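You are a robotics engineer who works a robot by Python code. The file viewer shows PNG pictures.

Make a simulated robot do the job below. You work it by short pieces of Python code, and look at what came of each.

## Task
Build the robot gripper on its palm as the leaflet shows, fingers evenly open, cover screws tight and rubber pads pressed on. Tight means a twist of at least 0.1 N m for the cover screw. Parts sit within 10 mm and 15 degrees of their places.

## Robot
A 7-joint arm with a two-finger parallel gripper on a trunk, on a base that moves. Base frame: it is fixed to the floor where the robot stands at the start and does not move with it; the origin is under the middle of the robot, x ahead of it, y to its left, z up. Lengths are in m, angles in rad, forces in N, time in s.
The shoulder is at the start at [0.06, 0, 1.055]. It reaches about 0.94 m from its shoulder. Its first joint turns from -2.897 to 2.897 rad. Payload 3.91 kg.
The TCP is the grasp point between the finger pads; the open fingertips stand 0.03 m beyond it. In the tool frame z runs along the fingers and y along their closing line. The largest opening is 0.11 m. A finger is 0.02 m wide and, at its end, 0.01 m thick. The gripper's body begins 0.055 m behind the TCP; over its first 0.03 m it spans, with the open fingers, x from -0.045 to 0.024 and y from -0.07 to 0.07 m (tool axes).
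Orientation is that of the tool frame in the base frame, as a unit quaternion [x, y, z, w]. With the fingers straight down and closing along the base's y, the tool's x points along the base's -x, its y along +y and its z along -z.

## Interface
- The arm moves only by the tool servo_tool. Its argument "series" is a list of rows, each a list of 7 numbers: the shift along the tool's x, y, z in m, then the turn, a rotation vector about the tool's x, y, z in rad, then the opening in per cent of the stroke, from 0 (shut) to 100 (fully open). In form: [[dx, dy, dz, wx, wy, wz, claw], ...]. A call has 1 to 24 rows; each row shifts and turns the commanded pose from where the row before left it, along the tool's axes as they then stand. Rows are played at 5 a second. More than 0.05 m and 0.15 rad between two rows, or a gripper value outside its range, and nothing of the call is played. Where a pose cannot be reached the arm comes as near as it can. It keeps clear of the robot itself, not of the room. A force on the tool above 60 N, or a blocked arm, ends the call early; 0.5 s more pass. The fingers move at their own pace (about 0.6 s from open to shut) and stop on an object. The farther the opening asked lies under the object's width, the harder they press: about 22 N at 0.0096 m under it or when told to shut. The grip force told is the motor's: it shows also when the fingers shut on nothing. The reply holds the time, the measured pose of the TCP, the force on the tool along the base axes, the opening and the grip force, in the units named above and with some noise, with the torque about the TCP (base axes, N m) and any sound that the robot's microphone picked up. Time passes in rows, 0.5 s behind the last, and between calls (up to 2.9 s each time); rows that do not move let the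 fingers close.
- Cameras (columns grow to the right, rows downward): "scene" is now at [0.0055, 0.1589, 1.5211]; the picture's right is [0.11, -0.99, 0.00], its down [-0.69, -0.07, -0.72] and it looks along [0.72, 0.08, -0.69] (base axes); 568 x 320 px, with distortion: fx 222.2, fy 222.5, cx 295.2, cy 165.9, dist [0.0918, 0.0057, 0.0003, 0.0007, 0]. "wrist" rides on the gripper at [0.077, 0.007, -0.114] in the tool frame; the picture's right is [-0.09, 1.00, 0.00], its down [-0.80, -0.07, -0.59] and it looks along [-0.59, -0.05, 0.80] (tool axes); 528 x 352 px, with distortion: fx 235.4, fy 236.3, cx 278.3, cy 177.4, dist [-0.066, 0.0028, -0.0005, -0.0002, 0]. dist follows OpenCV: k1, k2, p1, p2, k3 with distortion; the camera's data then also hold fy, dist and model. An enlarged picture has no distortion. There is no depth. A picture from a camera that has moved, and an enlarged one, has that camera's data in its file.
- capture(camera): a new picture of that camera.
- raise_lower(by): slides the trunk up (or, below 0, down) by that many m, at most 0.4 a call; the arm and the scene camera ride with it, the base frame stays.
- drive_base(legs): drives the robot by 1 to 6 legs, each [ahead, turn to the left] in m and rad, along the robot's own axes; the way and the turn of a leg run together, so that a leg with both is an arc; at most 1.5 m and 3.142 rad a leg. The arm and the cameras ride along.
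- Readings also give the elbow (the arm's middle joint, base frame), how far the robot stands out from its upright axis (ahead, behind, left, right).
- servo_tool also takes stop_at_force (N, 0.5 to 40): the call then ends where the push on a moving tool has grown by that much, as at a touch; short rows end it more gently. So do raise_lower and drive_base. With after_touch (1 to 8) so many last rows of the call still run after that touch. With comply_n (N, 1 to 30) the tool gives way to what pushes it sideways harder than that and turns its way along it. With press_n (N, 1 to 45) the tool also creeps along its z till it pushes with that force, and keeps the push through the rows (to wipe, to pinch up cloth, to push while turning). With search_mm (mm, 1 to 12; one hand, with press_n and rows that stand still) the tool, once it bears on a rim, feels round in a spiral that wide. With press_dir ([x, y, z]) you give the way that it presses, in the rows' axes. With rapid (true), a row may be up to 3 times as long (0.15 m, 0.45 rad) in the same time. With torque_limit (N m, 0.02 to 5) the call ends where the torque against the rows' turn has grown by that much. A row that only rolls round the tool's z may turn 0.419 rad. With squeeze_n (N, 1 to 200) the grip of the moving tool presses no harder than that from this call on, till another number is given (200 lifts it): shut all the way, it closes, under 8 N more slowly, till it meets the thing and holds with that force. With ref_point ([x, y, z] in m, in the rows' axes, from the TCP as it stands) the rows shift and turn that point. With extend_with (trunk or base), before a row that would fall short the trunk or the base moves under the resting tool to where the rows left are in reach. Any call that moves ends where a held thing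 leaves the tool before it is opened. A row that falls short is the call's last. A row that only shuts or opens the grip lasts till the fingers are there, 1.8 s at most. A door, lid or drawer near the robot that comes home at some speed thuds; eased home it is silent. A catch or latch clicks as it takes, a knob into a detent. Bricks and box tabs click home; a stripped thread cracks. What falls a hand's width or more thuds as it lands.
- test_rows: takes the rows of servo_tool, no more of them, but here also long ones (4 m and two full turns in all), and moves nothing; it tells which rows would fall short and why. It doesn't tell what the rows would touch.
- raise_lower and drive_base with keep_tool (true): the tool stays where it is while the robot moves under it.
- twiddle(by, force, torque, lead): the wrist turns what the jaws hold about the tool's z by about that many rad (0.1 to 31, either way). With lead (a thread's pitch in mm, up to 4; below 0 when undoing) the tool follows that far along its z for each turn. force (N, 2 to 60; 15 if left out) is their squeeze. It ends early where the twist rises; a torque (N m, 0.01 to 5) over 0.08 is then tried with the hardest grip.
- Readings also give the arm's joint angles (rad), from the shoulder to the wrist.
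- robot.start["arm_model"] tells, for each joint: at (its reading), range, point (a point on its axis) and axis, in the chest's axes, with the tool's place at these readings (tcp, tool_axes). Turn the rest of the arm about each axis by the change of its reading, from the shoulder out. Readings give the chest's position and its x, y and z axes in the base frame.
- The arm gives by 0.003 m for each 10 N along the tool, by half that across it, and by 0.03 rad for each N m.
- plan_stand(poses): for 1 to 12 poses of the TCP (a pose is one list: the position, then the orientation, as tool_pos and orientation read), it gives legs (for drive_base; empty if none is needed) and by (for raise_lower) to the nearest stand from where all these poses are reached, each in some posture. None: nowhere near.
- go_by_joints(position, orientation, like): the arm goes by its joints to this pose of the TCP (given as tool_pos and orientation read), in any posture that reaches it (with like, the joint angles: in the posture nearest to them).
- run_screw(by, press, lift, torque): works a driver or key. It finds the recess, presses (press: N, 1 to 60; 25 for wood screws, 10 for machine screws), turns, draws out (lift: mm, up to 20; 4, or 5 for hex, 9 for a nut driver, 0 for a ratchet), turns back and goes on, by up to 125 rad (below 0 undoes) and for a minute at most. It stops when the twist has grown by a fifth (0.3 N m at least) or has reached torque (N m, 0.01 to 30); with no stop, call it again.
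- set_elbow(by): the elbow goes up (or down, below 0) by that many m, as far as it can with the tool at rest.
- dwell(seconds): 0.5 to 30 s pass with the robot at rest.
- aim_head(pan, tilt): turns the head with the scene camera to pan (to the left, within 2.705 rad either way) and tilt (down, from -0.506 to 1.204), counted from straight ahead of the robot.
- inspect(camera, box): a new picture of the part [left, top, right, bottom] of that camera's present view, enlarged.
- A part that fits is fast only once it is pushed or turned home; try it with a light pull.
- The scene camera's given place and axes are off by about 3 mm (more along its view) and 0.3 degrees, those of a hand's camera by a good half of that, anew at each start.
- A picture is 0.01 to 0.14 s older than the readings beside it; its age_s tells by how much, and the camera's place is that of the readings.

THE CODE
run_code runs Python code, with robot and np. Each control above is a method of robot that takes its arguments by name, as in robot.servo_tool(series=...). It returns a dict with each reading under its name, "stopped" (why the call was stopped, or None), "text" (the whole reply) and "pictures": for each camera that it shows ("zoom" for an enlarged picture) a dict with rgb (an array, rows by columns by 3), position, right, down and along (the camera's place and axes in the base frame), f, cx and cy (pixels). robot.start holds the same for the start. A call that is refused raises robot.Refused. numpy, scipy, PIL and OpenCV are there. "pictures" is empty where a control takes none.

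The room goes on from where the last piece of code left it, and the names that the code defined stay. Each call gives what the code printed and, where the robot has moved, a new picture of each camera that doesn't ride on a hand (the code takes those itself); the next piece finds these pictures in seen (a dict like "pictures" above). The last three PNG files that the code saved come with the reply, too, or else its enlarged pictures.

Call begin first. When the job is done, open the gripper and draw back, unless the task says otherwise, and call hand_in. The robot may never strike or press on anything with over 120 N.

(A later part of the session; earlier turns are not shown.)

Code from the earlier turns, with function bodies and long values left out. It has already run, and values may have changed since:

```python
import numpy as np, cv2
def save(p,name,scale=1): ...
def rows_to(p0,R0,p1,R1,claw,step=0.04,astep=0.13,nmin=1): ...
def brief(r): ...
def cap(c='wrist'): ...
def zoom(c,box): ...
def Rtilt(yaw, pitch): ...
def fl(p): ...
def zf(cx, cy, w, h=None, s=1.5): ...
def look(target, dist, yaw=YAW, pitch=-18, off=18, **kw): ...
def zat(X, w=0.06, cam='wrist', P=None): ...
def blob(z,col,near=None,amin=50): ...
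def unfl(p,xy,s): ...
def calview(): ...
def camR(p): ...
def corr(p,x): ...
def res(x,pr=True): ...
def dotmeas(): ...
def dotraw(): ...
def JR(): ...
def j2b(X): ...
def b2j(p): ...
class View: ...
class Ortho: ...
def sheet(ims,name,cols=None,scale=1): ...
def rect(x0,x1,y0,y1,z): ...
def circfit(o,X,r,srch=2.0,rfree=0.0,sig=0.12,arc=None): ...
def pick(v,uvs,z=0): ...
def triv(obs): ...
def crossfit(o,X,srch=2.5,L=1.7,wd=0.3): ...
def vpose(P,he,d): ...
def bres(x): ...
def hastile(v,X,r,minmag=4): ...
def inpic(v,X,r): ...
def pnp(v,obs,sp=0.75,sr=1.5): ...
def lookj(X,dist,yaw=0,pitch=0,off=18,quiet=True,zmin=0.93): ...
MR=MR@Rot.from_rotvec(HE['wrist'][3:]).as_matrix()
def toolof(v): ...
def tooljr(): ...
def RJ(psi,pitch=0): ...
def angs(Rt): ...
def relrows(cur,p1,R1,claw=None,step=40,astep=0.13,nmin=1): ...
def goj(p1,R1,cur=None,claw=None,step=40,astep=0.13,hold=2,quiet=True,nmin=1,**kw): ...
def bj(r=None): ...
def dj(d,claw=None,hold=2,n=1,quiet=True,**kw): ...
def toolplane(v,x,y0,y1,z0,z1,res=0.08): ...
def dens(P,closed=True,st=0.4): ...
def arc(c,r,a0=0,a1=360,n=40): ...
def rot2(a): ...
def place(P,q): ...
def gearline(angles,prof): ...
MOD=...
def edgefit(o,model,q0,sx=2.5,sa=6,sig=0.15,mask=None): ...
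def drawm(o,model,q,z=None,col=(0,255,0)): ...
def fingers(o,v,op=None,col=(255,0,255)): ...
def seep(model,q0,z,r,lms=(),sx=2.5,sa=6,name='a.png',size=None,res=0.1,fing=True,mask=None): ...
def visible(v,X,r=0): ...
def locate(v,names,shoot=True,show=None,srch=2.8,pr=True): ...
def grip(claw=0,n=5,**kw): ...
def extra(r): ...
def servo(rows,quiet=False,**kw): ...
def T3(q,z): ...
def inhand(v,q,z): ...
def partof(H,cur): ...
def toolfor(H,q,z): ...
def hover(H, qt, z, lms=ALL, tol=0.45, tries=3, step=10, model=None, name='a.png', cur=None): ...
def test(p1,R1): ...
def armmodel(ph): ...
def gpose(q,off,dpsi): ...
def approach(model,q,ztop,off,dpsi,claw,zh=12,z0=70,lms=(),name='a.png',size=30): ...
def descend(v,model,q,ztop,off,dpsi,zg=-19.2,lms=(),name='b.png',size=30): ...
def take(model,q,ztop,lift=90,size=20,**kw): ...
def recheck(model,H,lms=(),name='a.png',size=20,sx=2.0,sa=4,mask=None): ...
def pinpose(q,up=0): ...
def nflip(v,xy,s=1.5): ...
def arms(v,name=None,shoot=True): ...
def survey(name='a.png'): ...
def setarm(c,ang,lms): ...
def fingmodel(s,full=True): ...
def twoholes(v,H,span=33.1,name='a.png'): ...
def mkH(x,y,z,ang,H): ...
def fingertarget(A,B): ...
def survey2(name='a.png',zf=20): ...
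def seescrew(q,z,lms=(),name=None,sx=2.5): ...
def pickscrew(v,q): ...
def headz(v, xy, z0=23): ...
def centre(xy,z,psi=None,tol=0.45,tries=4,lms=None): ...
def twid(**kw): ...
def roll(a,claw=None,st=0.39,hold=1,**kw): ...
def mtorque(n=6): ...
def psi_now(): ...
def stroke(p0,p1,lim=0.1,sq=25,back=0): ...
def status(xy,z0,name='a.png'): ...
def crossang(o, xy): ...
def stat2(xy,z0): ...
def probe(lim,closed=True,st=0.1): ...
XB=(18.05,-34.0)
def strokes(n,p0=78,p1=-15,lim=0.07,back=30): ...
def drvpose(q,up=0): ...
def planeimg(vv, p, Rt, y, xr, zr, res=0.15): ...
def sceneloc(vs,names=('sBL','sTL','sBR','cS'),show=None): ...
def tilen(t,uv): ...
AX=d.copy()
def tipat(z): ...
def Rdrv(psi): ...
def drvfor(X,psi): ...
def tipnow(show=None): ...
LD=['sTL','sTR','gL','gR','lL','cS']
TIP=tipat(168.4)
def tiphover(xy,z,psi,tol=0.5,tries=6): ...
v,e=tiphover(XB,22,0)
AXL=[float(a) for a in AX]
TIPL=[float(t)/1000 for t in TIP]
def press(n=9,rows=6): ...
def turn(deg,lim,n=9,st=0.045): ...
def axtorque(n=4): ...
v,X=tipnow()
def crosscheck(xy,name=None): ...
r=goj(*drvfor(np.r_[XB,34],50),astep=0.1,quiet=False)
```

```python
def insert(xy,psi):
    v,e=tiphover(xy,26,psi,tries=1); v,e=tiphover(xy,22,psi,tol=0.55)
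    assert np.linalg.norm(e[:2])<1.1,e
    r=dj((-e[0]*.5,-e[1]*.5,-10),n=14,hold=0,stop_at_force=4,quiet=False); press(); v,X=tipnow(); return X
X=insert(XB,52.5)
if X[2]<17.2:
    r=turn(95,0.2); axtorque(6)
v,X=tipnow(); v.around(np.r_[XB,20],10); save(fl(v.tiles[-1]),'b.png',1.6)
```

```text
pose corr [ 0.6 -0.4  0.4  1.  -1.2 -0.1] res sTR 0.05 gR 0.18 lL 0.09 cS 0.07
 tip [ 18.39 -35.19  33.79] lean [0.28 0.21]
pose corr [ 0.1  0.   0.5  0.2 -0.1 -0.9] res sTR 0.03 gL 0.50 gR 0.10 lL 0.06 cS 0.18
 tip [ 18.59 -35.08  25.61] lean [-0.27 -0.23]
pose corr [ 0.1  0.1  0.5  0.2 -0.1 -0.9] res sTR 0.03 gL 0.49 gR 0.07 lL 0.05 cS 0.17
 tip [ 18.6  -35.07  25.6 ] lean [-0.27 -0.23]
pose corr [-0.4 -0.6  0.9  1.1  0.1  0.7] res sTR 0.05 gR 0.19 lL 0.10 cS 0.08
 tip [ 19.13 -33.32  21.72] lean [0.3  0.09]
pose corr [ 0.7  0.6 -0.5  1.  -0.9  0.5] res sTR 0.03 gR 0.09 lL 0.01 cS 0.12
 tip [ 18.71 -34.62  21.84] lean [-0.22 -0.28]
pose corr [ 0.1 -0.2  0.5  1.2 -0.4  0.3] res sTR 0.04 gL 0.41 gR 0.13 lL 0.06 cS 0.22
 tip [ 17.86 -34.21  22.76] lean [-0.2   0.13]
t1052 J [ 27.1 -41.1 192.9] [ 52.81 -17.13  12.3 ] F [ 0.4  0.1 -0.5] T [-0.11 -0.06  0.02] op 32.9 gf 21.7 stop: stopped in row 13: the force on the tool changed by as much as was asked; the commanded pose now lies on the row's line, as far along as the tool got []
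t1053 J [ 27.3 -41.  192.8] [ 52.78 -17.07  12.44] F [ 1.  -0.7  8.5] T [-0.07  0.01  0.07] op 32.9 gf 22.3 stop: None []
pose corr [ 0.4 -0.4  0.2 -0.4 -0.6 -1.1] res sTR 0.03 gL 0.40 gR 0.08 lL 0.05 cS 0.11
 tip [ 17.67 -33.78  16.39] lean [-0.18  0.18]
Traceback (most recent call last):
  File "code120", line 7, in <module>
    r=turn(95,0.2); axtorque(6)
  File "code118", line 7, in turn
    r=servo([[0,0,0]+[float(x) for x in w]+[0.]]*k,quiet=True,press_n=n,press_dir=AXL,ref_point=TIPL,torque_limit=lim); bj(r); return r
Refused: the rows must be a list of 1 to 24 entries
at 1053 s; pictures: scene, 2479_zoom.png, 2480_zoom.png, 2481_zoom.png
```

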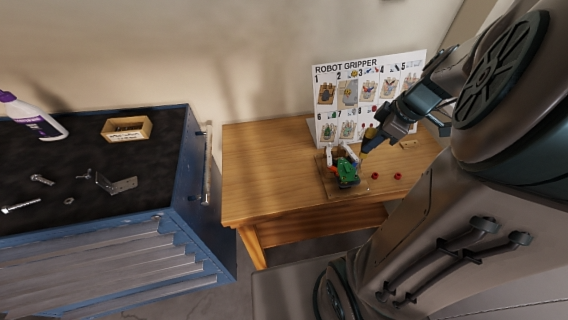

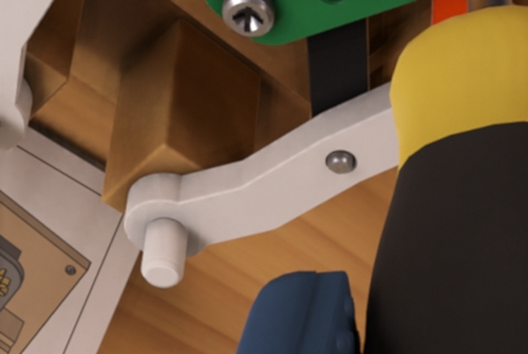

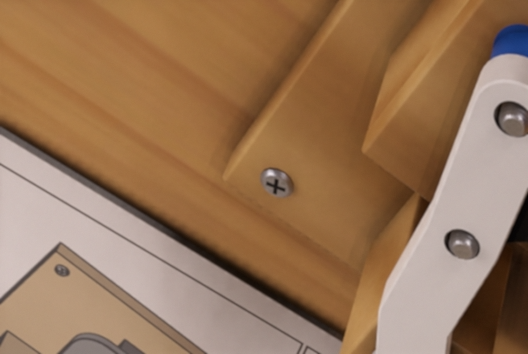

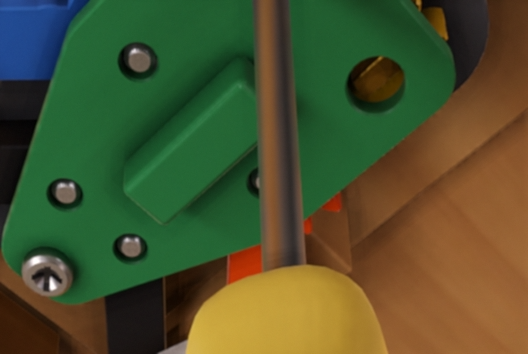

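```python
def tighten(total,target=0.2,piece=30):
    done=0; t0=max(0,axtorque(5))
    while done<total-1:
        d_=min(piece,total-done); p0=psi_now(); r=turn(d_,max(0.04,target-t0)); done+=d_; print(' turned %.1f, end Tz %.2f'%(p0-psi_now(),r['wrist_torque'][2])); t0=max(0,axtorque(5))
        if r['stopped']: return True
    return False
ok=tighten(93)
v,X=tipnow(); v.around(np.r_[XB,20],10); save(fl(v.tiles[-1]),'b.png',1.6)
```

```text
twist about the driver 0.021 F [ 0.4 -0.9  8.1]
t1059 J [ 25.3 -42.4 194.1] [ 38.54 -13.7   16.42] F [ 0.   0.2 -1.3] T [0.01 0.01 0.  ] op 32.9 gf 21.8 stop: stopped in row 7: the torque grew by the amount asked; the commanded pose is now the measured one []
 turned 14.3, end Tz 0.00
 twist about the driver 0.023 F [-0.1  0.  -0. ]
pose corr [ 0.1  0.6 -0.4  0.5 -0.2 -0. ] res sTR 0.01 gL 0.07 gR 0.13 lL 0.06 cS 0.14
 tip [ 17.51 -32.96  16.82] lean [-0.4   0.45]
at 1061 s; pictures: scene, b.png
```

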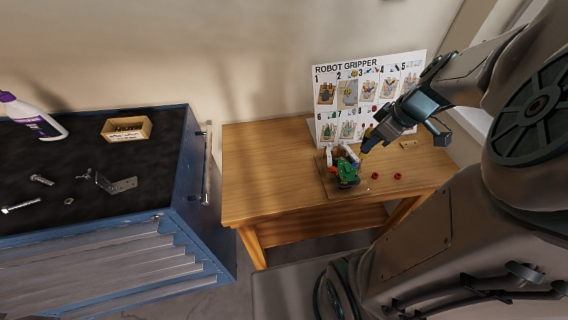

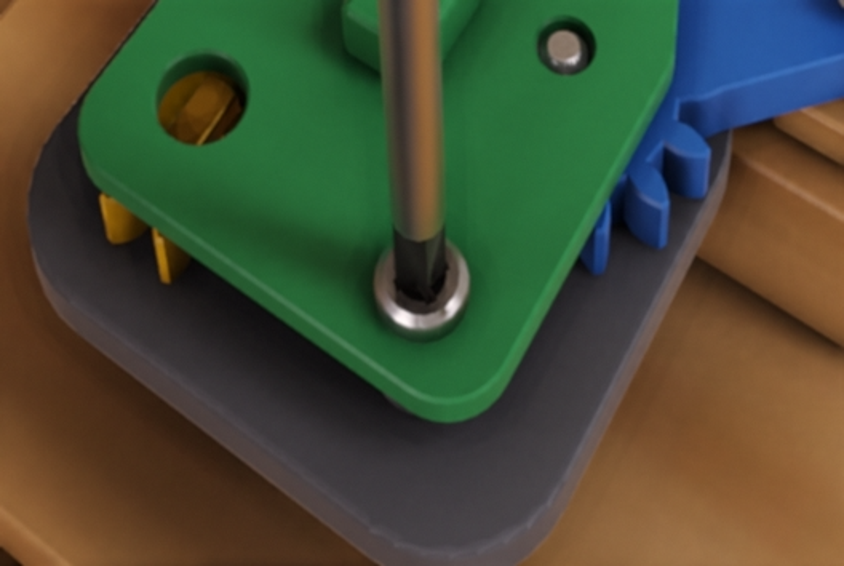

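```python
def windup(nsteps=8,goal=0.17,step=3):
    press(rows=8)
    for k in range(nsteps):
        w=AX*np.radians(step)/2
        r=servo([[0,0,0]+[float(x) for x in w]+[0.]]*2,quiet=True,press_n=9,press_dir=AXL,ref_point=TIPL,torque_limit=0.27)
        print('psi',psi_now(),'end Tz',r['wrist_torque'][2],r['stopped'],end=''); t=axtorque(4)
        if r['stopped'] or t>=goal: break
    return t
t=windup()
v,X=tipnow(); v.around(np.r_[XB,20],10); save(fl(v.tiles[-1]),'b.png',1.6)
```

```text
t1063 J [ 25.4 -42.8 194. ] [ 38.86 -14.02  16.54] F [-0.4 -0.6  7. ] T [0.04 0.05 0.05] op 32.9 gf 22.0 stop: None []
psi 36.13 end Tz 0.15 None twist about the driver 0.077 F [ 0.2 -0.7  7.9]
psi 33.14 end Tz 0.14 None twist about the driver 0.049 F [ 0.2 -0.2  8.1]
psi 30.19 end Tz 0.18 None twist about the driver 0.057 F [-0.1 -0.4  7.3]
psi 27.02 end Tz 0.13 None twist about the driver 0.049 F [ 0.1 -0.7  7.5]
psi 24.01 end Tz 0.07 None twist about the driver 0.064 F [ 0.2 -0.1  8. ]
psi 21.03 end Tz 0.23 None twist about the driver 0.059 F [ 0.2 -0.2  7.2]
psi 17.94 end Tz 0.19 None twist about the driver 0.068 F [ 0.1 -0.4  7.5]
psi 14.96 end Tz 0.24 None twist about the driver 0.089 F [0.2 0.4 7.7]
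pose corr [-1.1  0.2  0.9  1.   0.6 -1.8] res sTR 0.05 gL 0.23 gR 0.18 lL 0.16 cS 0.61
 tip [ 17.65 -31.82  16.41] lean [-0.3  0.6]
at 1087 s; pictures: scene, b.png
```

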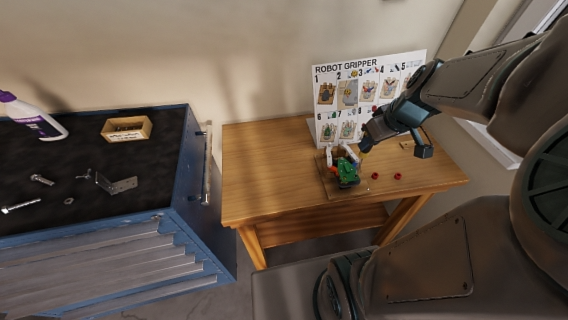

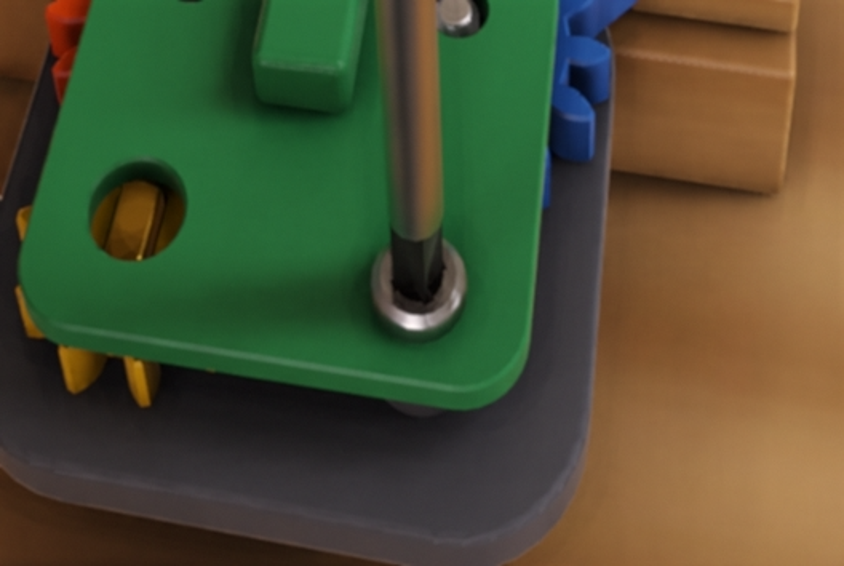

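```python
dj((0,0,8),n=4,quiet=False); dj((0,0,16),n=2)
a,o=crosscheck(XB,'a.png')
v=View(); t=v.box([230,10,318,68.6]); im=t['rgb'].copy(); p,Rt=toolof(v); uv=v.px(p+Rt@TIP,t); print(uv); cv2.drawMarker(im,(int(round(uv[0])),int(round(uv[1]))),(255,0,255),cv2.MARKER_CROSS,5,1); save(im[100:220,190:310],'b.png',6)
```

```text
t1088 J [ 21.5 -42.2 198. ] [14.6  -6.02 20.28] F [0.  0.2 0.1] T [ 0.03 -0.    0.  ] op 33.1 gf 21.6 stop: None []
cross 31 [ 17.75 -33.75]
[249.     147.3333]
at 1089 s; pictures: scene, a.png, b.png
```

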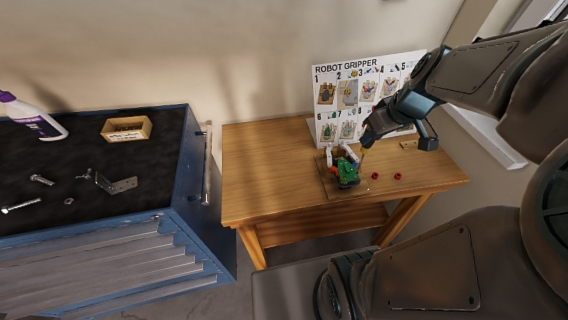

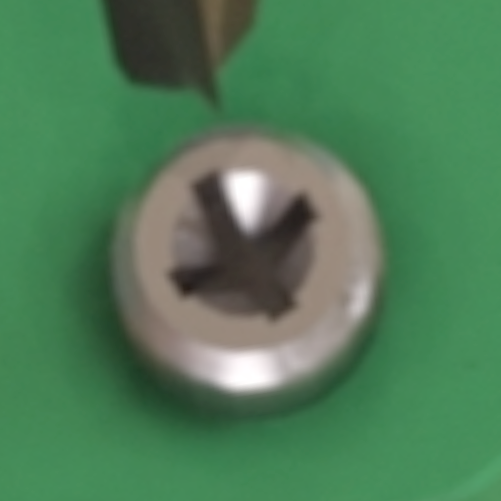

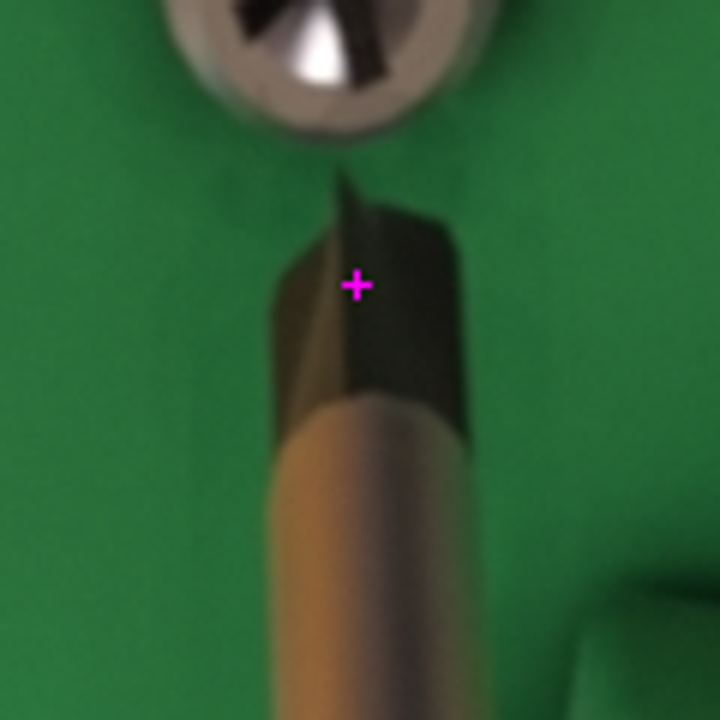

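```python
import glob
import inspect as _i
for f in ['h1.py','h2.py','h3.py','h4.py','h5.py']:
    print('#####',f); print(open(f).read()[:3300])
v=View(); t=v.box([230,10,318,68.6]); t=v.tiles[-1]
from PIL import Image, ImageDraw
im=Image.fromarray(t['rgb']).convert('RGB'); print(im.size)
im2=im.resize((im.width*2,im.height*2),Image.BICUBIC); d=ImageDraw.Draw(im2)
for uv,c in [((250.5,134.5),(0,255,0)),((249,147.3),(255,0,0))]:
    x,y=(uv[0]+.5)*2,(uv[1]+.5)*2; d.ellipse([x-2,y-2,x+2,y+2],fill=c)
im2.save('a.png'); Image.fromarray(v.P['rgb']).resize((1056,704)).save('b.png')
```

```text
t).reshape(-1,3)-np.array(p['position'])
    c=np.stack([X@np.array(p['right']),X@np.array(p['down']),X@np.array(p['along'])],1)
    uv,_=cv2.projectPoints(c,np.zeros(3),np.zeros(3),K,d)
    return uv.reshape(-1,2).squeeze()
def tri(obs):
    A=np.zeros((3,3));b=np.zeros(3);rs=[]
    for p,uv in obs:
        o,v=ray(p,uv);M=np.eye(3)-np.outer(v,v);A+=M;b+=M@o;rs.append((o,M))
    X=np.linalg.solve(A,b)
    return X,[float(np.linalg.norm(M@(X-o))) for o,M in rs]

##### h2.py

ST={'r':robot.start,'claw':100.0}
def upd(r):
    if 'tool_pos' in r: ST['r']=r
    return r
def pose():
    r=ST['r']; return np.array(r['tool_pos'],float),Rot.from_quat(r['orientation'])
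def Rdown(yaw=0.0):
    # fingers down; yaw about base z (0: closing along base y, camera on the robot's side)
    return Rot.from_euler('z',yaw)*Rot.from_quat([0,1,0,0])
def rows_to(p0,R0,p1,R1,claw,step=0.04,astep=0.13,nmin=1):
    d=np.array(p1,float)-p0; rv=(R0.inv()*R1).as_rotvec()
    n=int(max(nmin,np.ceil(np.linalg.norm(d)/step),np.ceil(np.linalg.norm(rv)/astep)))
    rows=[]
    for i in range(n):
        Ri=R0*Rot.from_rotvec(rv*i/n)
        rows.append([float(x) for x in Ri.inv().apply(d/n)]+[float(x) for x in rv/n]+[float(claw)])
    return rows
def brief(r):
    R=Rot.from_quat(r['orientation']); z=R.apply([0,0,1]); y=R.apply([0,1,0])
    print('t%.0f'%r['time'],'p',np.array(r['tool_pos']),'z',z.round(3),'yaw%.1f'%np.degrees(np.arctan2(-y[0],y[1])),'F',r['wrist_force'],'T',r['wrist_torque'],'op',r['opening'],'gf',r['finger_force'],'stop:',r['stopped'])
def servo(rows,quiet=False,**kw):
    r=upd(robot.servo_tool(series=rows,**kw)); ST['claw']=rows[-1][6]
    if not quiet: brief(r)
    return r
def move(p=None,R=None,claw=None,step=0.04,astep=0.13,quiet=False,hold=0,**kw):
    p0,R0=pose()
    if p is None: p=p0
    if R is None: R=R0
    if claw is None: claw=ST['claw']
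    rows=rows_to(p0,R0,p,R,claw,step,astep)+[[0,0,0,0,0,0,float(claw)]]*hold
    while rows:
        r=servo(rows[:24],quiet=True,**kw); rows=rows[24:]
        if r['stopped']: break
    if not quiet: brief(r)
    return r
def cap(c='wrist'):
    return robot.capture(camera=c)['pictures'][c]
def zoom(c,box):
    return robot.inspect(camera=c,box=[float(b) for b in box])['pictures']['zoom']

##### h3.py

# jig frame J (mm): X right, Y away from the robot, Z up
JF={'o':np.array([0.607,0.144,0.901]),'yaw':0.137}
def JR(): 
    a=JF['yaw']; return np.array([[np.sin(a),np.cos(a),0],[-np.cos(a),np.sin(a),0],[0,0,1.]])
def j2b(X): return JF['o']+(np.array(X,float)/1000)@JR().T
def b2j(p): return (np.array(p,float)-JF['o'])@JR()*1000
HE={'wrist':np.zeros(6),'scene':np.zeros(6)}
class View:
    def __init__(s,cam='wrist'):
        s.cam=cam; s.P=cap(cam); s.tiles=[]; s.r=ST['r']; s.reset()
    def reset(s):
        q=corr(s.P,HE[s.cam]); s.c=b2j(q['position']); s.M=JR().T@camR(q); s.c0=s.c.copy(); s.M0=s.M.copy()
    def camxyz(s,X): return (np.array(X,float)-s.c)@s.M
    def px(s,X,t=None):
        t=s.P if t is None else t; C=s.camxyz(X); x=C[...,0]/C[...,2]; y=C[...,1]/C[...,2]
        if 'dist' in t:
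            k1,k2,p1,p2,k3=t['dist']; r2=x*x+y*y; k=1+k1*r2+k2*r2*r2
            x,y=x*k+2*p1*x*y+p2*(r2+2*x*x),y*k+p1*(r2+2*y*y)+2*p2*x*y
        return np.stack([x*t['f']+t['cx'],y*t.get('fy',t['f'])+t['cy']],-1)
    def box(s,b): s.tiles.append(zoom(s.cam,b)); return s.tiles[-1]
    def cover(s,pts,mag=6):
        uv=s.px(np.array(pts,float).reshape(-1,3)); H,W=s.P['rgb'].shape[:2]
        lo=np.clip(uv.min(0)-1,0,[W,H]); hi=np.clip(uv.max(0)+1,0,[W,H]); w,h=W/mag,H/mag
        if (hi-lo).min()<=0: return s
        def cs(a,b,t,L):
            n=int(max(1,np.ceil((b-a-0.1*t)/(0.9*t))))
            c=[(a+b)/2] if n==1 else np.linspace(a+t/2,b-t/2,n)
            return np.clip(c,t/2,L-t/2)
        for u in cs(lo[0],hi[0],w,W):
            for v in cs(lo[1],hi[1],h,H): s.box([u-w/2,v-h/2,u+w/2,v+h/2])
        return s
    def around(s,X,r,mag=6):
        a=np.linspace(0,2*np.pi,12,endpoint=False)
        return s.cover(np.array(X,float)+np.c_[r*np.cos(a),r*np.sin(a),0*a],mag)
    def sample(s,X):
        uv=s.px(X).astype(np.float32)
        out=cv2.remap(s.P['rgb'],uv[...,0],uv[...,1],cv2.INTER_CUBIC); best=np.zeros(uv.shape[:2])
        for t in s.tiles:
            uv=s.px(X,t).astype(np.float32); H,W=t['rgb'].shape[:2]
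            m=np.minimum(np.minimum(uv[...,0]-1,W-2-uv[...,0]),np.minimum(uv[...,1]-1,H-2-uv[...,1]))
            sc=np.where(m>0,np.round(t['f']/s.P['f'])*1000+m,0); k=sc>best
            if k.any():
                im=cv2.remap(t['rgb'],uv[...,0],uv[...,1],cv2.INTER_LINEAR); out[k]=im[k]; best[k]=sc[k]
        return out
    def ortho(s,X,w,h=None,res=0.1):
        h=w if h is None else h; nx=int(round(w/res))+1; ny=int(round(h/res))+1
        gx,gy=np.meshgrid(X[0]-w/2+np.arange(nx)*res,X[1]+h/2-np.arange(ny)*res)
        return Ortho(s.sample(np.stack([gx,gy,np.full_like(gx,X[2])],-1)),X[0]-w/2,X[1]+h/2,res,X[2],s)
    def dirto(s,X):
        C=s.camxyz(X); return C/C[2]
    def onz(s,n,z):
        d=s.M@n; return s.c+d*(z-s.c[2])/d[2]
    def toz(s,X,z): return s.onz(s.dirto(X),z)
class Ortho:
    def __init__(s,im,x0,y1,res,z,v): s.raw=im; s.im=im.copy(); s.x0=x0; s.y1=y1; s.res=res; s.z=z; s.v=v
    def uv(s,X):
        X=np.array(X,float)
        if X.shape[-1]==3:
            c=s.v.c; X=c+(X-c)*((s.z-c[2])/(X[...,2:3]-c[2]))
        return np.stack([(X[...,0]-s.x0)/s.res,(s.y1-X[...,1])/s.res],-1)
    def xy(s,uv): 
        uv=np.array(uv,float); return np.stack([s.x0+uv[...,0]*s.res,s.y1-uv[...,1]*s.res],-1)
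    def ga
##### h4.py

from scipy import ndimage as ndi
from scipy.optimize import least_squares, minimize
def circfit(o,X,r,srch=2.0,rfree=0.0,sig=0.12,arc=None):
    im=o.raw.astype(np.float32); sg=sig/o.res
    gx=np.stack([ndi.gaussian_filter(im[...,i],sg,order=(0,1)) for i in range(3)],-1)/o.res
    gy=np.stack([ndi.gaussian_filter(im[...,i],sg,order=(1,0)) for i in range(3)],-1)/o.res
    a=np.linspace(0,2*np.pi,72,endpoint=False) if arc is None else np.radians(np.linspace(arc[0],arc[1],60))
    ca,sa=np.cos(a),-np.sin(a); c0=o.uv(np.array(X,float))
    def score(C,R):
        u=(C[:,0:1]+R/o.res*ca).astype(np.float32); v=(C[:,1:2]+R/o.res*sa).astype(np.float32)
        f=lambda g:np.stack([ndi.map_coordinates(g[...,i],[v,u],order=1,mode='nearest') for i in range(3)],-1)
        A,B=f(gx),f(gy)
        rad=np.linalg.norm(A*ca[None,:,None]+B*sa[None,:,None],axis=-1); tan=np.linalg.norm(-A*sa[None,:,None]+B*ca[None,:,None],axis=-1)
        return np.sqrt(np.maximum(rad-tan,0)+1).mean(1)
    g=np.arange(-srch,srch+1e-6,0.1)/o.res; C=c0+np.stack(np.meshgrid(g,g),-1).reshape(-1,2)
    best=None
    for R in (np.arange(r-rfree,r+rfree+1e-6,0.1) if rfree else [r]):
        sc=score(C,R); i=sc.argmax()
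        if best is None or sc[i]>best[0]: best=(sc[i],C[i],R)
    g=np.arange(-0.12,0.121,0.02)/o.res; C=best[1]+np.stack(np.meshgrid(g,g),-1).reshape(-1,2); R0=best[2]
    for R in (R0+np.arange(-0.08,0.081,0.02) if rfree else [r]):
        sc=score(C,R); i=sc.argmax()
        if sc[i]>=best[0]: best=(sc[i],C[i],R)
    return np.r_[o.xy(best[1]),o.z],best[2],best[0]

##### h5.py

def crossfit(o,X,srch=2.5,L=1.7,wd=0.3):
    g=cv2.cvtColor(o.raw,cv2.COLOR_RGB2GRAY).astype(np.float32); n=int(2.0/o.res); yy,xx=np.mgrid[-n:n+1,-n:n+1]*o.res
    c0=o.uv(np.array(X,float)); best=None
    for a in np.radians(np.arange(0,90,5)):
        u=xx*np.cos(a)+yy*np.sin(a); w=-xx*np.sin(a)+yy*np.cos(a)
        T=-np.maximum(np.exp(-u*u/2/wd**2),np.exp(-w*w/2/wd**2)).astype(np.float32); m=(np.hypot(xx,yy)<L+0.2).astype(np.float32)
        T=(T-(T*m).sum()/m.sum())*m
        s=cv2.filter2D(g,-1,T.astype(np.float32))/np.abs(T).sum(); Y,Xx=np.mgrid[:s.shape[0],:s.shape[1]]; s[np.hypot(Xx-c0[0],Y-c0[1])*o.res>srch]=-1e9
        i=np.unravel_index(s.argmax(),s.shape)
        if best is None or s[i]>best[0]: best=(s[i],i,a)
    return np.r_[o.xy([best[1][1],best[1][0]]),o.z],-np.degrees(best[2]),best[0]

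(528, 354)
at 1089 s; pictures: a.png, b.png
```

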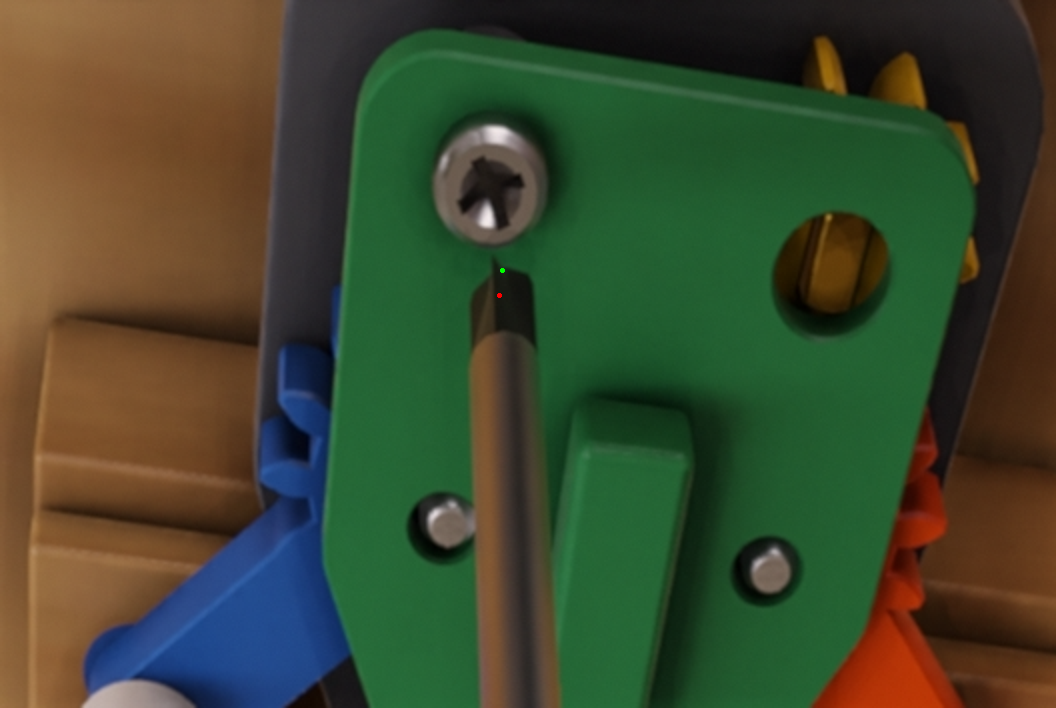

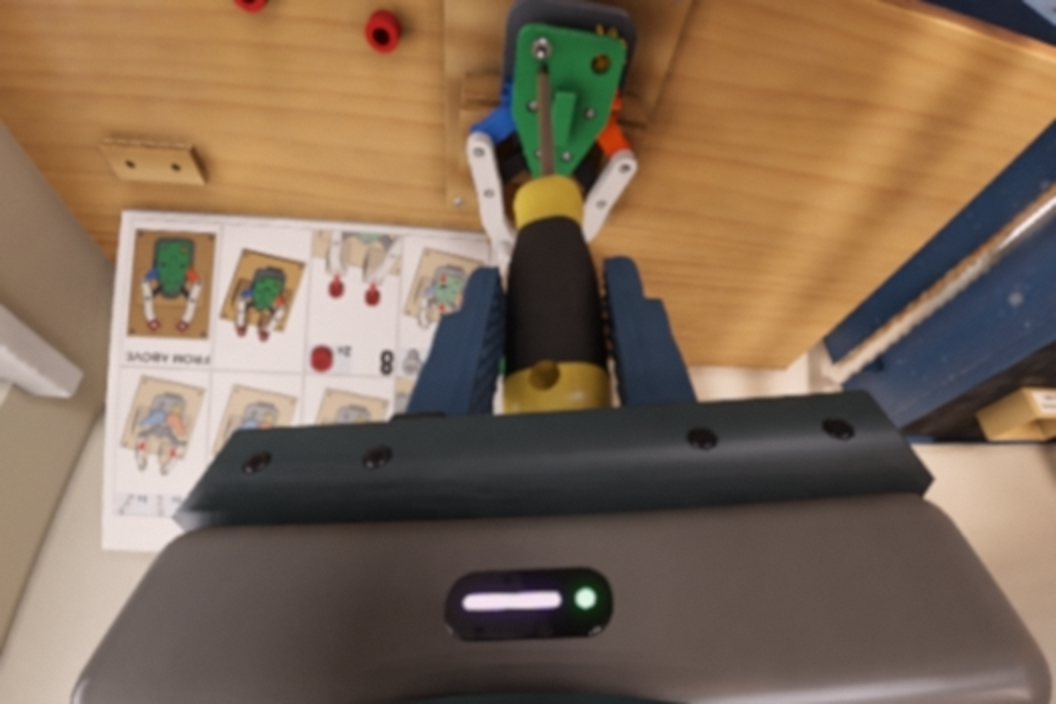

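```python
old=(TIP.copy(),AX.copy())
r_=MR@tilen(t,(250.7,134.5)); RAYT=r_/r_[2]
TIPn=tipat(167.6); print('old',TIP,'new',TIPn)
# pivot about a point on the old axis near the pads
s=(TIP[2]-0)/AX[2]; piv=TIP-AX*s; AXn=(TIPn-piv)/np.linalg.norm(TIPn-piv); print(piv,AXn,np.degrees(np.arccos(AXn@AX)))
TIP=TIPn; AX=AXn; AXL=[float(x) for x in AX]; TIPL=[float(x)/1000 for x in TIP]
v,X=tipnow()
goj(*drvfor((18,-34,55),15),toolof(v),step=10,quiet=False)
goj(*drvfor((0,49,55),22),step=15,quiet=False)
v,X=tipnow()
a,o=crosscheck((0,49),'a.png')
v=View(); v.box([230,10,318,68.6]); Image.fromarray(v.tiles[-1]['rgb']).resize((1056,708),Image.BICUBIC).save('b.png')
```

```text
old [ 55.1518  -1.469  168.4   ] new [ 57.1519  -0.9277 167.6   ]
[-11.0023   0.2538   0.    ] [ 0.3767 -0.0065  0.9263] 0.7033633254807806
pose corr [-0.8 -1.   0.8  1.   0.5 -2.1] res sTL 0.03 sTR 0.05 gL 0.30 gR 0.32 lL 0.14 cS 0.63
 tip [ 17.24 -34.62  34.75] lean [-0.19 -0.47]
t1090 J [ 20.7 -45.  233.4] [15.28 -6.07 20.8 ] F [ 1.1 -0.7 -0.8] T [ 0.03 -0.01  0.  ] op 33.1 gf 22.1 stop: None []
t1092 J [  2.9  39.3 232.4] [21.87 -8.35 20.06] F [ 0.5  0.  -1.3] T [-0.02  0.02  0.  ] op 33.1 gf 22.2 stop: None []
pose corr [ 0.3 -0.3  0.4 -0.  -0.1 -0.6] res sTL 0.03 sTR 0.03
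 tip [-0.64 48.93 55.1 ] lean [0.12 0.13]
cross 44 [ 0.95 47.8 ]
at 1092 s; pictures: scene, a.png, b.png
```

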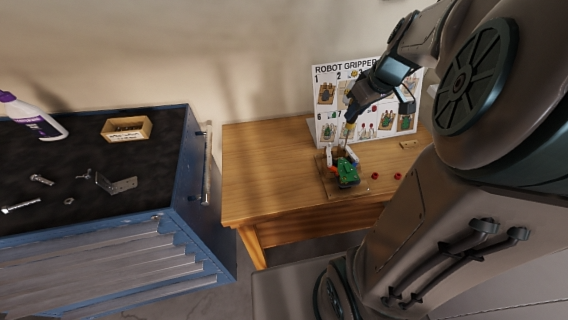

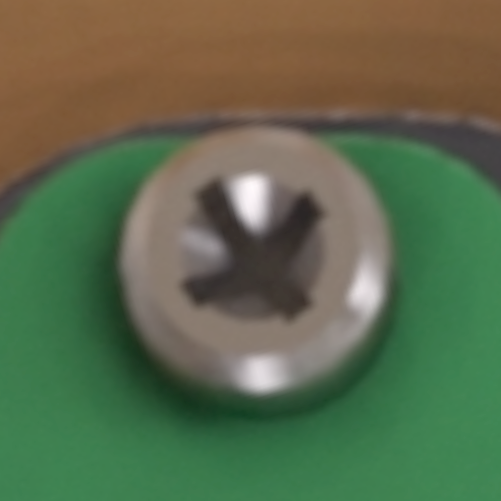

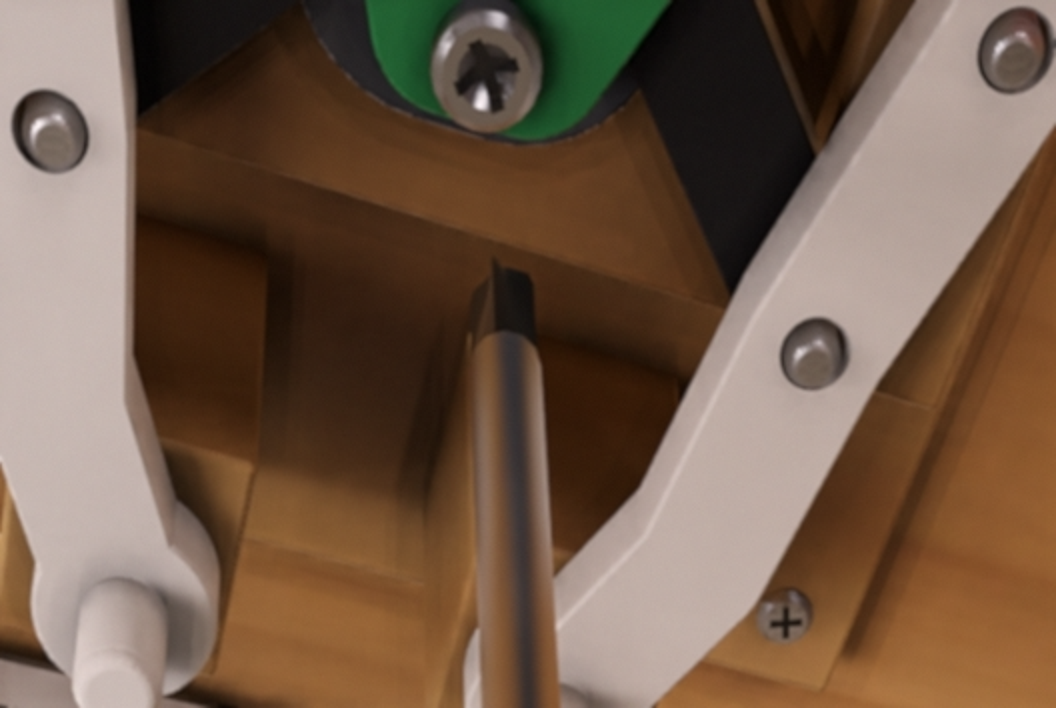

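```python
XT=(0.1,49.0)
goj(*drvfor((0.1,49,32),21),step=8)
X=insert(XT,21)
v=View(); v.box([230,10,318,68.6]); Image.fromarray(v.tiles[-1]['rgb']).resize((1056,708),Image.BICUBIC).save('b.png')
```

```text
pose corr [ 0.4  0.6 -0.2  0.5 -0.6  0.3] res sTL 0.02 sTR 0.02 lL 0.06
 tip [ 1.93 47.7  31.07] lean [0.13 0.05]
pose corr [ 0.2  1.  -0.2  1.4 -0.6  0.8] res sTL 0.03 sTR 0.05 lL 0.08
 tip [ 0.1  50.12 26.43] lean [0.09 0.03]
pose corr [ 0.2  1.  -0.   1.4 -0.5  0.9] res sTL 0.02 sTR 0.04 lL 0.09
 tip [ 0.1  50.05 26.55] lean [0.09 0.03]
pose corr [ 0.6  1.   0.8  1.9 -0.7 -0.6] res sTL 0.01 sTR 0.02 lL 0.02
 tip [-0.23 47.87 22.33] lean [0.06 0.05]
pose corr [ 0.4 -0.   0.   0.5 -0.9  0.8] res sTL 0.02 sTR 0.04 lL 0.10
 tip [-0.01 49.68 22.04] lean [ 0.09 -0.  ]
pose corr [-0.2 -0.1  0.3  0.2  0.5  0.1] res sTL 0.02 sTR 0.01 lL 0.02
 tip [ 0.75 50.26 21.67] lean [-0.42 -0.36]
pose corr [ 0.5  0.2  0.5  0.9 -0.3 -1.1] res sTL 0.03 sTR 0.01 lL 0.06
 tip [ 0.38 48.34 22.51] lean [ 0.1  -0.03]
pose corr [ 0.4 -1.   0.7 -0.1 -0.9  0.6] res sTL 0.04 sTR 0.06 lL 0.08
 tip [ 0.44 49.68 21.75] lean [0.07 0.01]
pose corr [ 0.2  0.4  0.8  1.   0.7 -0.4] res sTL 0.05 sTR 0.03 lL 0.09
 tip [-0.77 49.78 21.2 ] lean [0.18 0.01]
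Traceback (most recent call last):
  File "code129", line 3, in <module>
    X=insert(XT,21)
  File "code120", line 3, in insert
    assert np.linalg.norm(e[:2])<1.1,e
           ^^^^^^^^^^^^^^^^^^^^^^^^^
AssertionError: [-0.866   0.7843 -0.8002]
at 1098 s; pictures: scene, 2619_zoom.png, 2620_zoom.png, 2621_zoom.png
```

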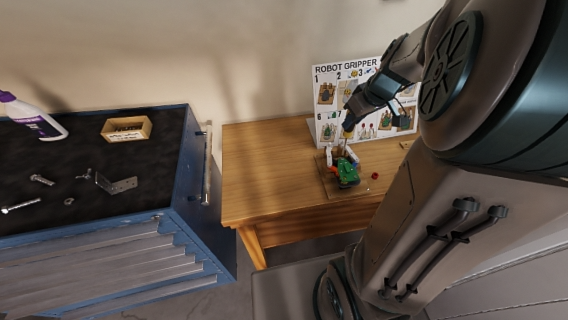

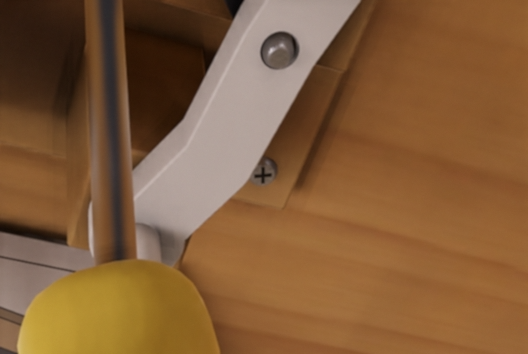

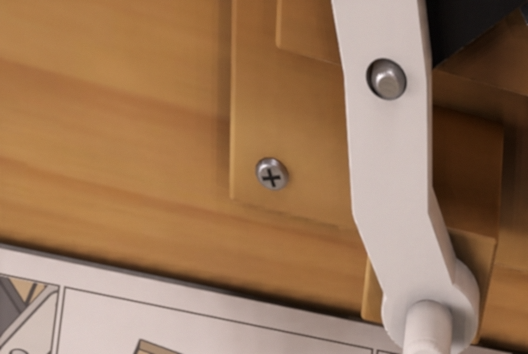

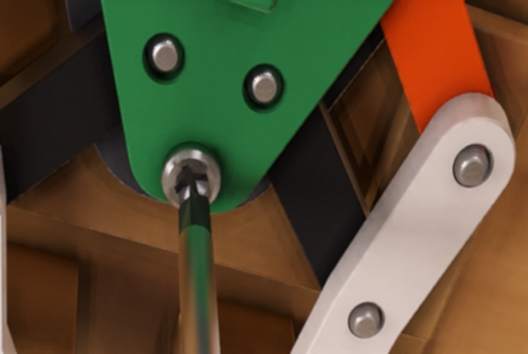

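```python
r=dj((0.6,-0.55,-10),n=14,hold=0,stop_at_force=4,quiet=False); press(); v,X=tipnow()
v=View(); v.box([230,10,318,68.6]); Image.fromarray(v.tiles[-1]['rgb']).resize((1056,708),Image.BICUBIC).save('b.png')
```

```text
t1101 J [  3.   40.7 192.9] [21.03 -8.17 19.89] F [ 0.  -0.5  1.7] T [-0.    0.06  0.02] op 33.3 gf 22.5 stop: stopped in row 13: the force on the tool changed by as much as was asked; the commanded pose now lies on the row's line, as far along as the tool got []
t1102 J [  3.9  38.6 193.2] [21.02 -8.1  20.23] F [-0.4 -0.9  8.7] T [0.04 0.18 0.01] op 33.3 gf 22.0 stop: None []
pose corr [ 0.4 -0.3  0.  -0.4 -0.6  0.4] res sTL 0.03 sTR 0.02 lL 0.04
 tip [-0.03 48.81 16.53] lean [-0.09  0.36]
at 1102 s; pictures: scene, b.png
```

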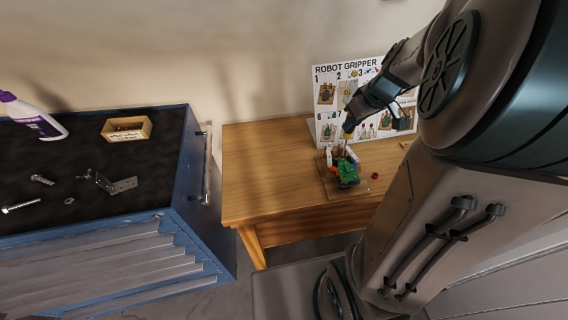

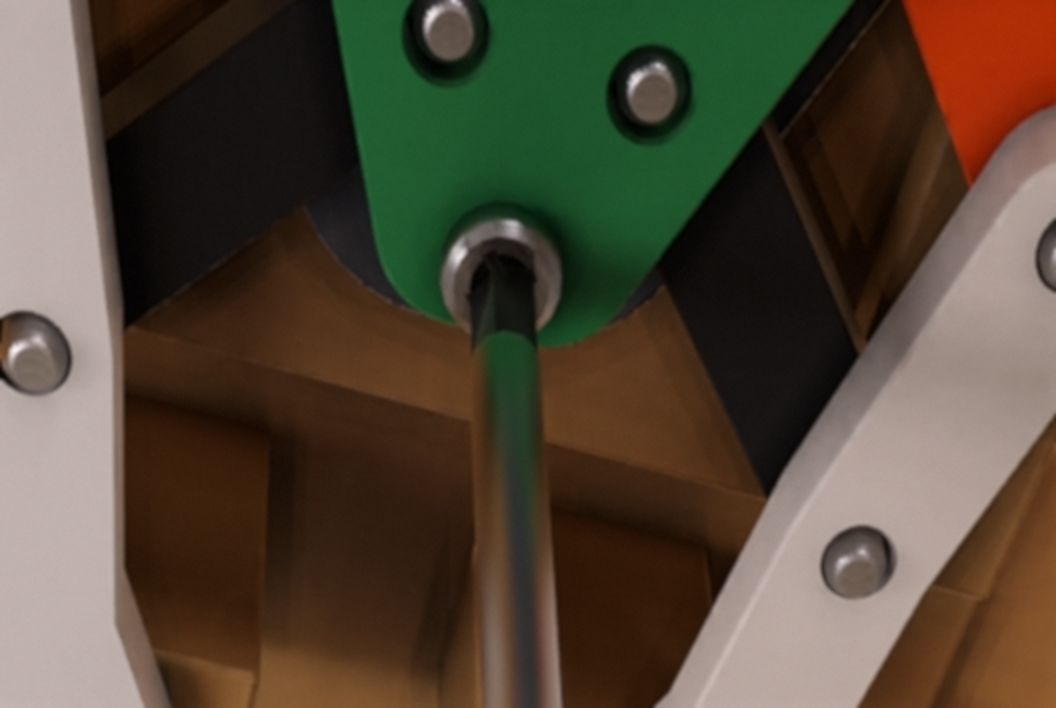

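```python
for k in range(6):
    p0=psi_now(); r=turn(10,0.22); Rt=tooljr()[1]; F=np.array(r['wrist_force'])@JR(); T=np.array(r['wrist_torque'])@JR()
    tw=-(T-np.cross(Rt@TIP/1000,F))@(Rt@AX)
    print('  psi',psi_now(),'moving twist %.3f'%tw)
    if r['stopped'] or tw>0.19: break
v,X=tipnow()
v=View(); v.box([230,10,318,68.6]); Image.fromarray(v.tiles[-1]['rgb']).resize((1056,708),Image.BICUBIC).save('b.png')
```

```text
t1104 J [  2.8  38.8 193.8] [11.23 -4.56 21.46] F [-0.6  0.5  8. ] T [0.19 0.03 0.08] op 33.3 gf 21.4 stop: None []
  psi 11.23 moving twist 0.075
t1105 J [  0.8  36.5 192.8] [ 1.42 -1.21 22.03] F [-0.7  0.1  8. ] T [0.13 0.19 0.17] op 33.3 gf 21.9 stop: None []
  psi 1.42 moving twist 0.162
t1106 J [ -0.6  37.7 193.5] [-8.91  2.9  21.85] F [-0.8 -0.9  6.9] T [0.06 0.1  0.2 ] op 33.3 gf 21.8 stop: None []
  psi -8.91 moving twist 0.192
pose corr [-0.   0.6  0.7  1.7 -0.5  2.3] res sTL 0.04 sTR 0.06 lL 0.11
 tip [ 0.35 49.12 16.59] lean [-0.11  0.56]
at 1106 s; pictures: scene, b.png
```

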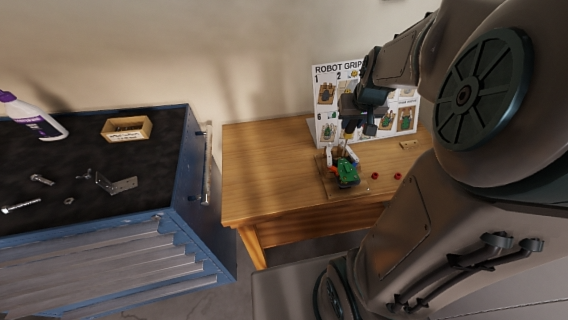

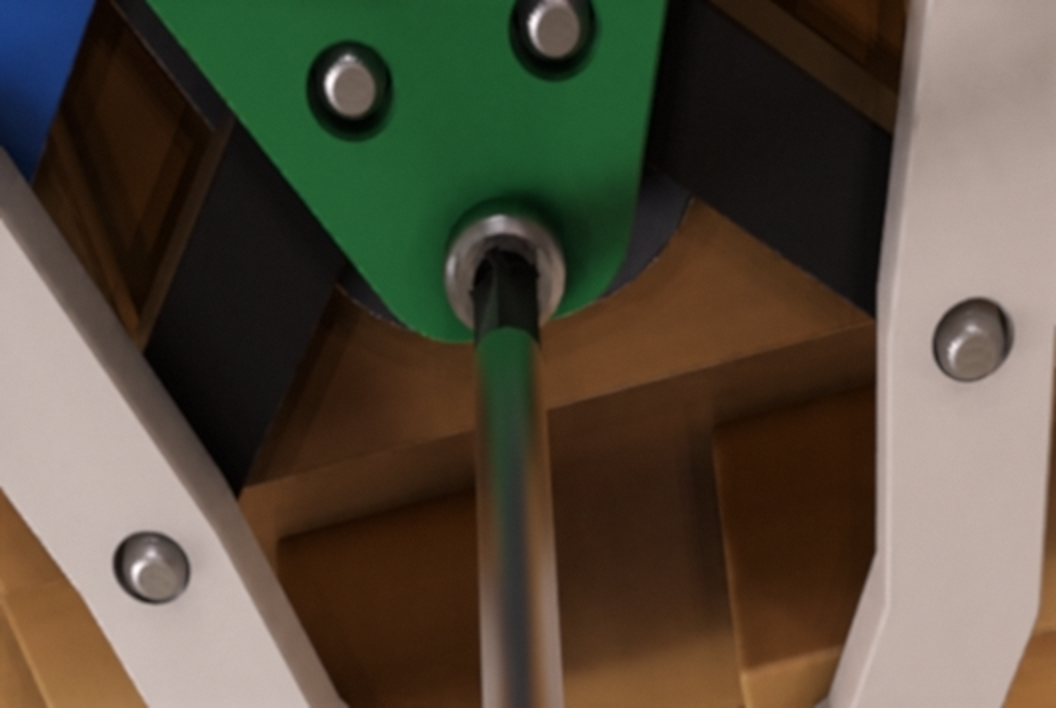

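```python
tws=[]
for k in range(4):
    p0=psi_now(); r=turn(5,0.25); Rt=tooljr()[1]; F=np.array(r['wrist_force'])@JR(); T=np.array(r['wrist_torque'])@JR()
    tw=-(T-np.cross(Rt@TIP/1000,F))@(Rt@AX); tws.append(tw)
    print('  psi',psi_now(),'moving twist %.3f'%tw)
    if r['stopped'] or tw>0.235 or (len(tws)>=2 and np.mean(tws[-2:])>0.205): break
axtorque(4)
v,X=tipnow()
v=View(); v.box([230,10,318,68.6]); Image.fromarray(v.tiles[-1]['rgb']).resize((1056,708),Image.BICUBIC).save('b.png')
```

```text
t1107 J [ -1.9  37.7 193.8] [-13.78   5.17  21.65] F [-1.  -0.3  8.8] T [ 0.05 -0.03  0.16] op 33.3 gf 21.5 stop: None []
  psi -13.78 moving twist 0.151
t1108 J [ -2.6  38.  192.7] [-18.75   6.59  20.96] F [-0.2 -0.9  9.4] T [0.04 0.13 0.22] op 33.3 gf 21.7 stop: None []
  psi -18.75 moving twist 0.219
t1109 J [ -3.9  38.2 193.2] [-23.72   8.6   20.45] F [ 0.6 -0.3  8.2] T [ 0.04 -0.05  0.22] op 33.3 gf 21.8 stop: None []
  psi -23.72 moving twist 0.227
 twist about the driver 0.103 F [-0.2 -0.5  8.3]
pose corr [ 1.4  1.7 -3.5  2.5 -0.5  3.3] res sTL 0.14 sTR 0.65 lL 0.79
 tip [ 0.33 51.89 11.95] lean [0.15 0.79]
at 1111 s; pictures: scene, b.png
```

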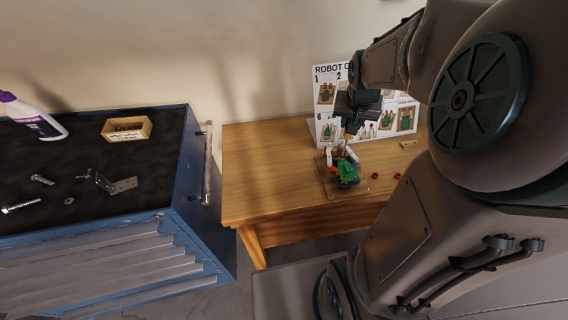

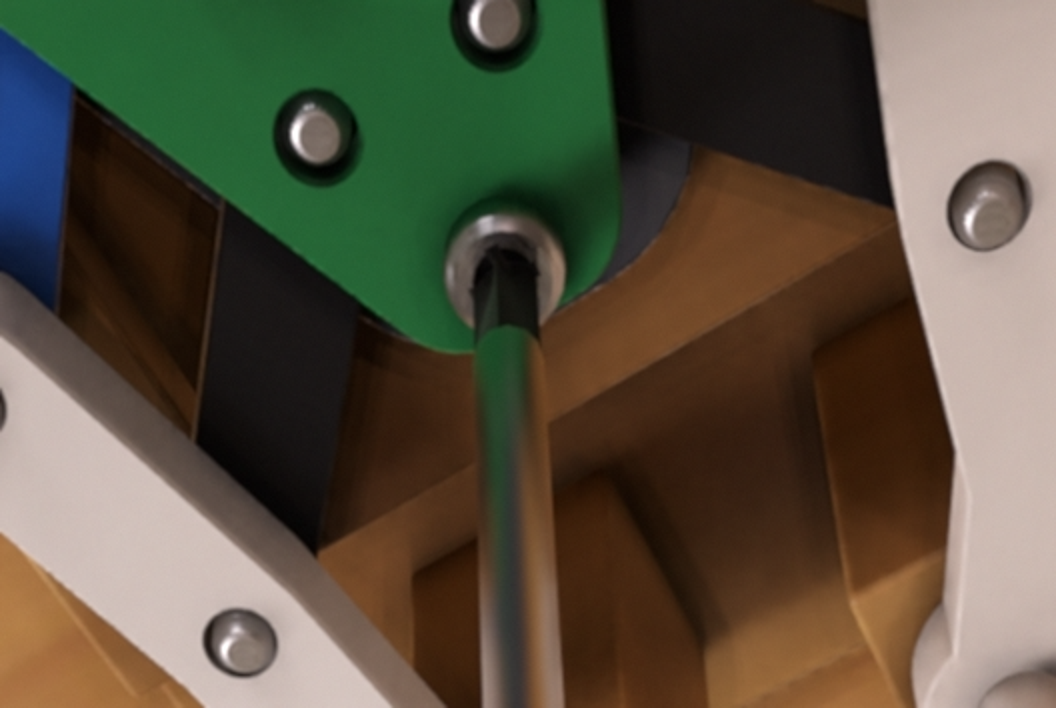

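```python
r=turn(-2,0.3,n=5)
r=dj((0,0,6),n=4,quiet=False); r=dj((0,0,25),n=3,quiet=False)
goj(*drvfor((0,49,55),10),step=10,quiet=False)
v,X=tipnow()
a,o=crosscheck((0,49),'a.png')
v=View(); v.box([230,10,318,68.6]); Image.fromarray(v.tiles[-1]['rgb']).resize((1056,708),Image.BICUBIC).save('b.png')
```

```text
t1112 J [ -3.7  39.9 192.8] [-22.43   8.09  20.39] F [0.4 0.1 6.4] T [ 0.08 -0.04  0.  ] op 33.3 gf 22.0 stop: None []
t1113 J [ -4.8  38.1 197.7] [-22.35   8.1   20.07] F [-0.4  0.1 -1.2] T [ 0.01 -0.01  0.  ] op 33.3 gf 21.7 stop: None []
t1114 J [ -2.6  38.7 221.7] [-22.35   8.1   20.07] F [-0.7  0.1 -0.1] T [0.04 0.01 0.01] op 33.3 gf 21.6 stop: None []
t1116 J [  1.8  39.2 232. ] [10.09 -4.33 21.4 ] F [-0.3  0.5 -0.6] T [0.01 0.01 0.02] op 33.0 gf 21.9 stop: None []
pose corr [ 0.2  0.3  0.7  1.  -1.2  1.4] res sTL 0.05 sTR 0.06
 tip [-1.24 50.04 55.44] lean [-0.3   0.21]
cross 67 [ 0.8  47.85]
at 1116 s; pictures: scene, a.png, b.png
```

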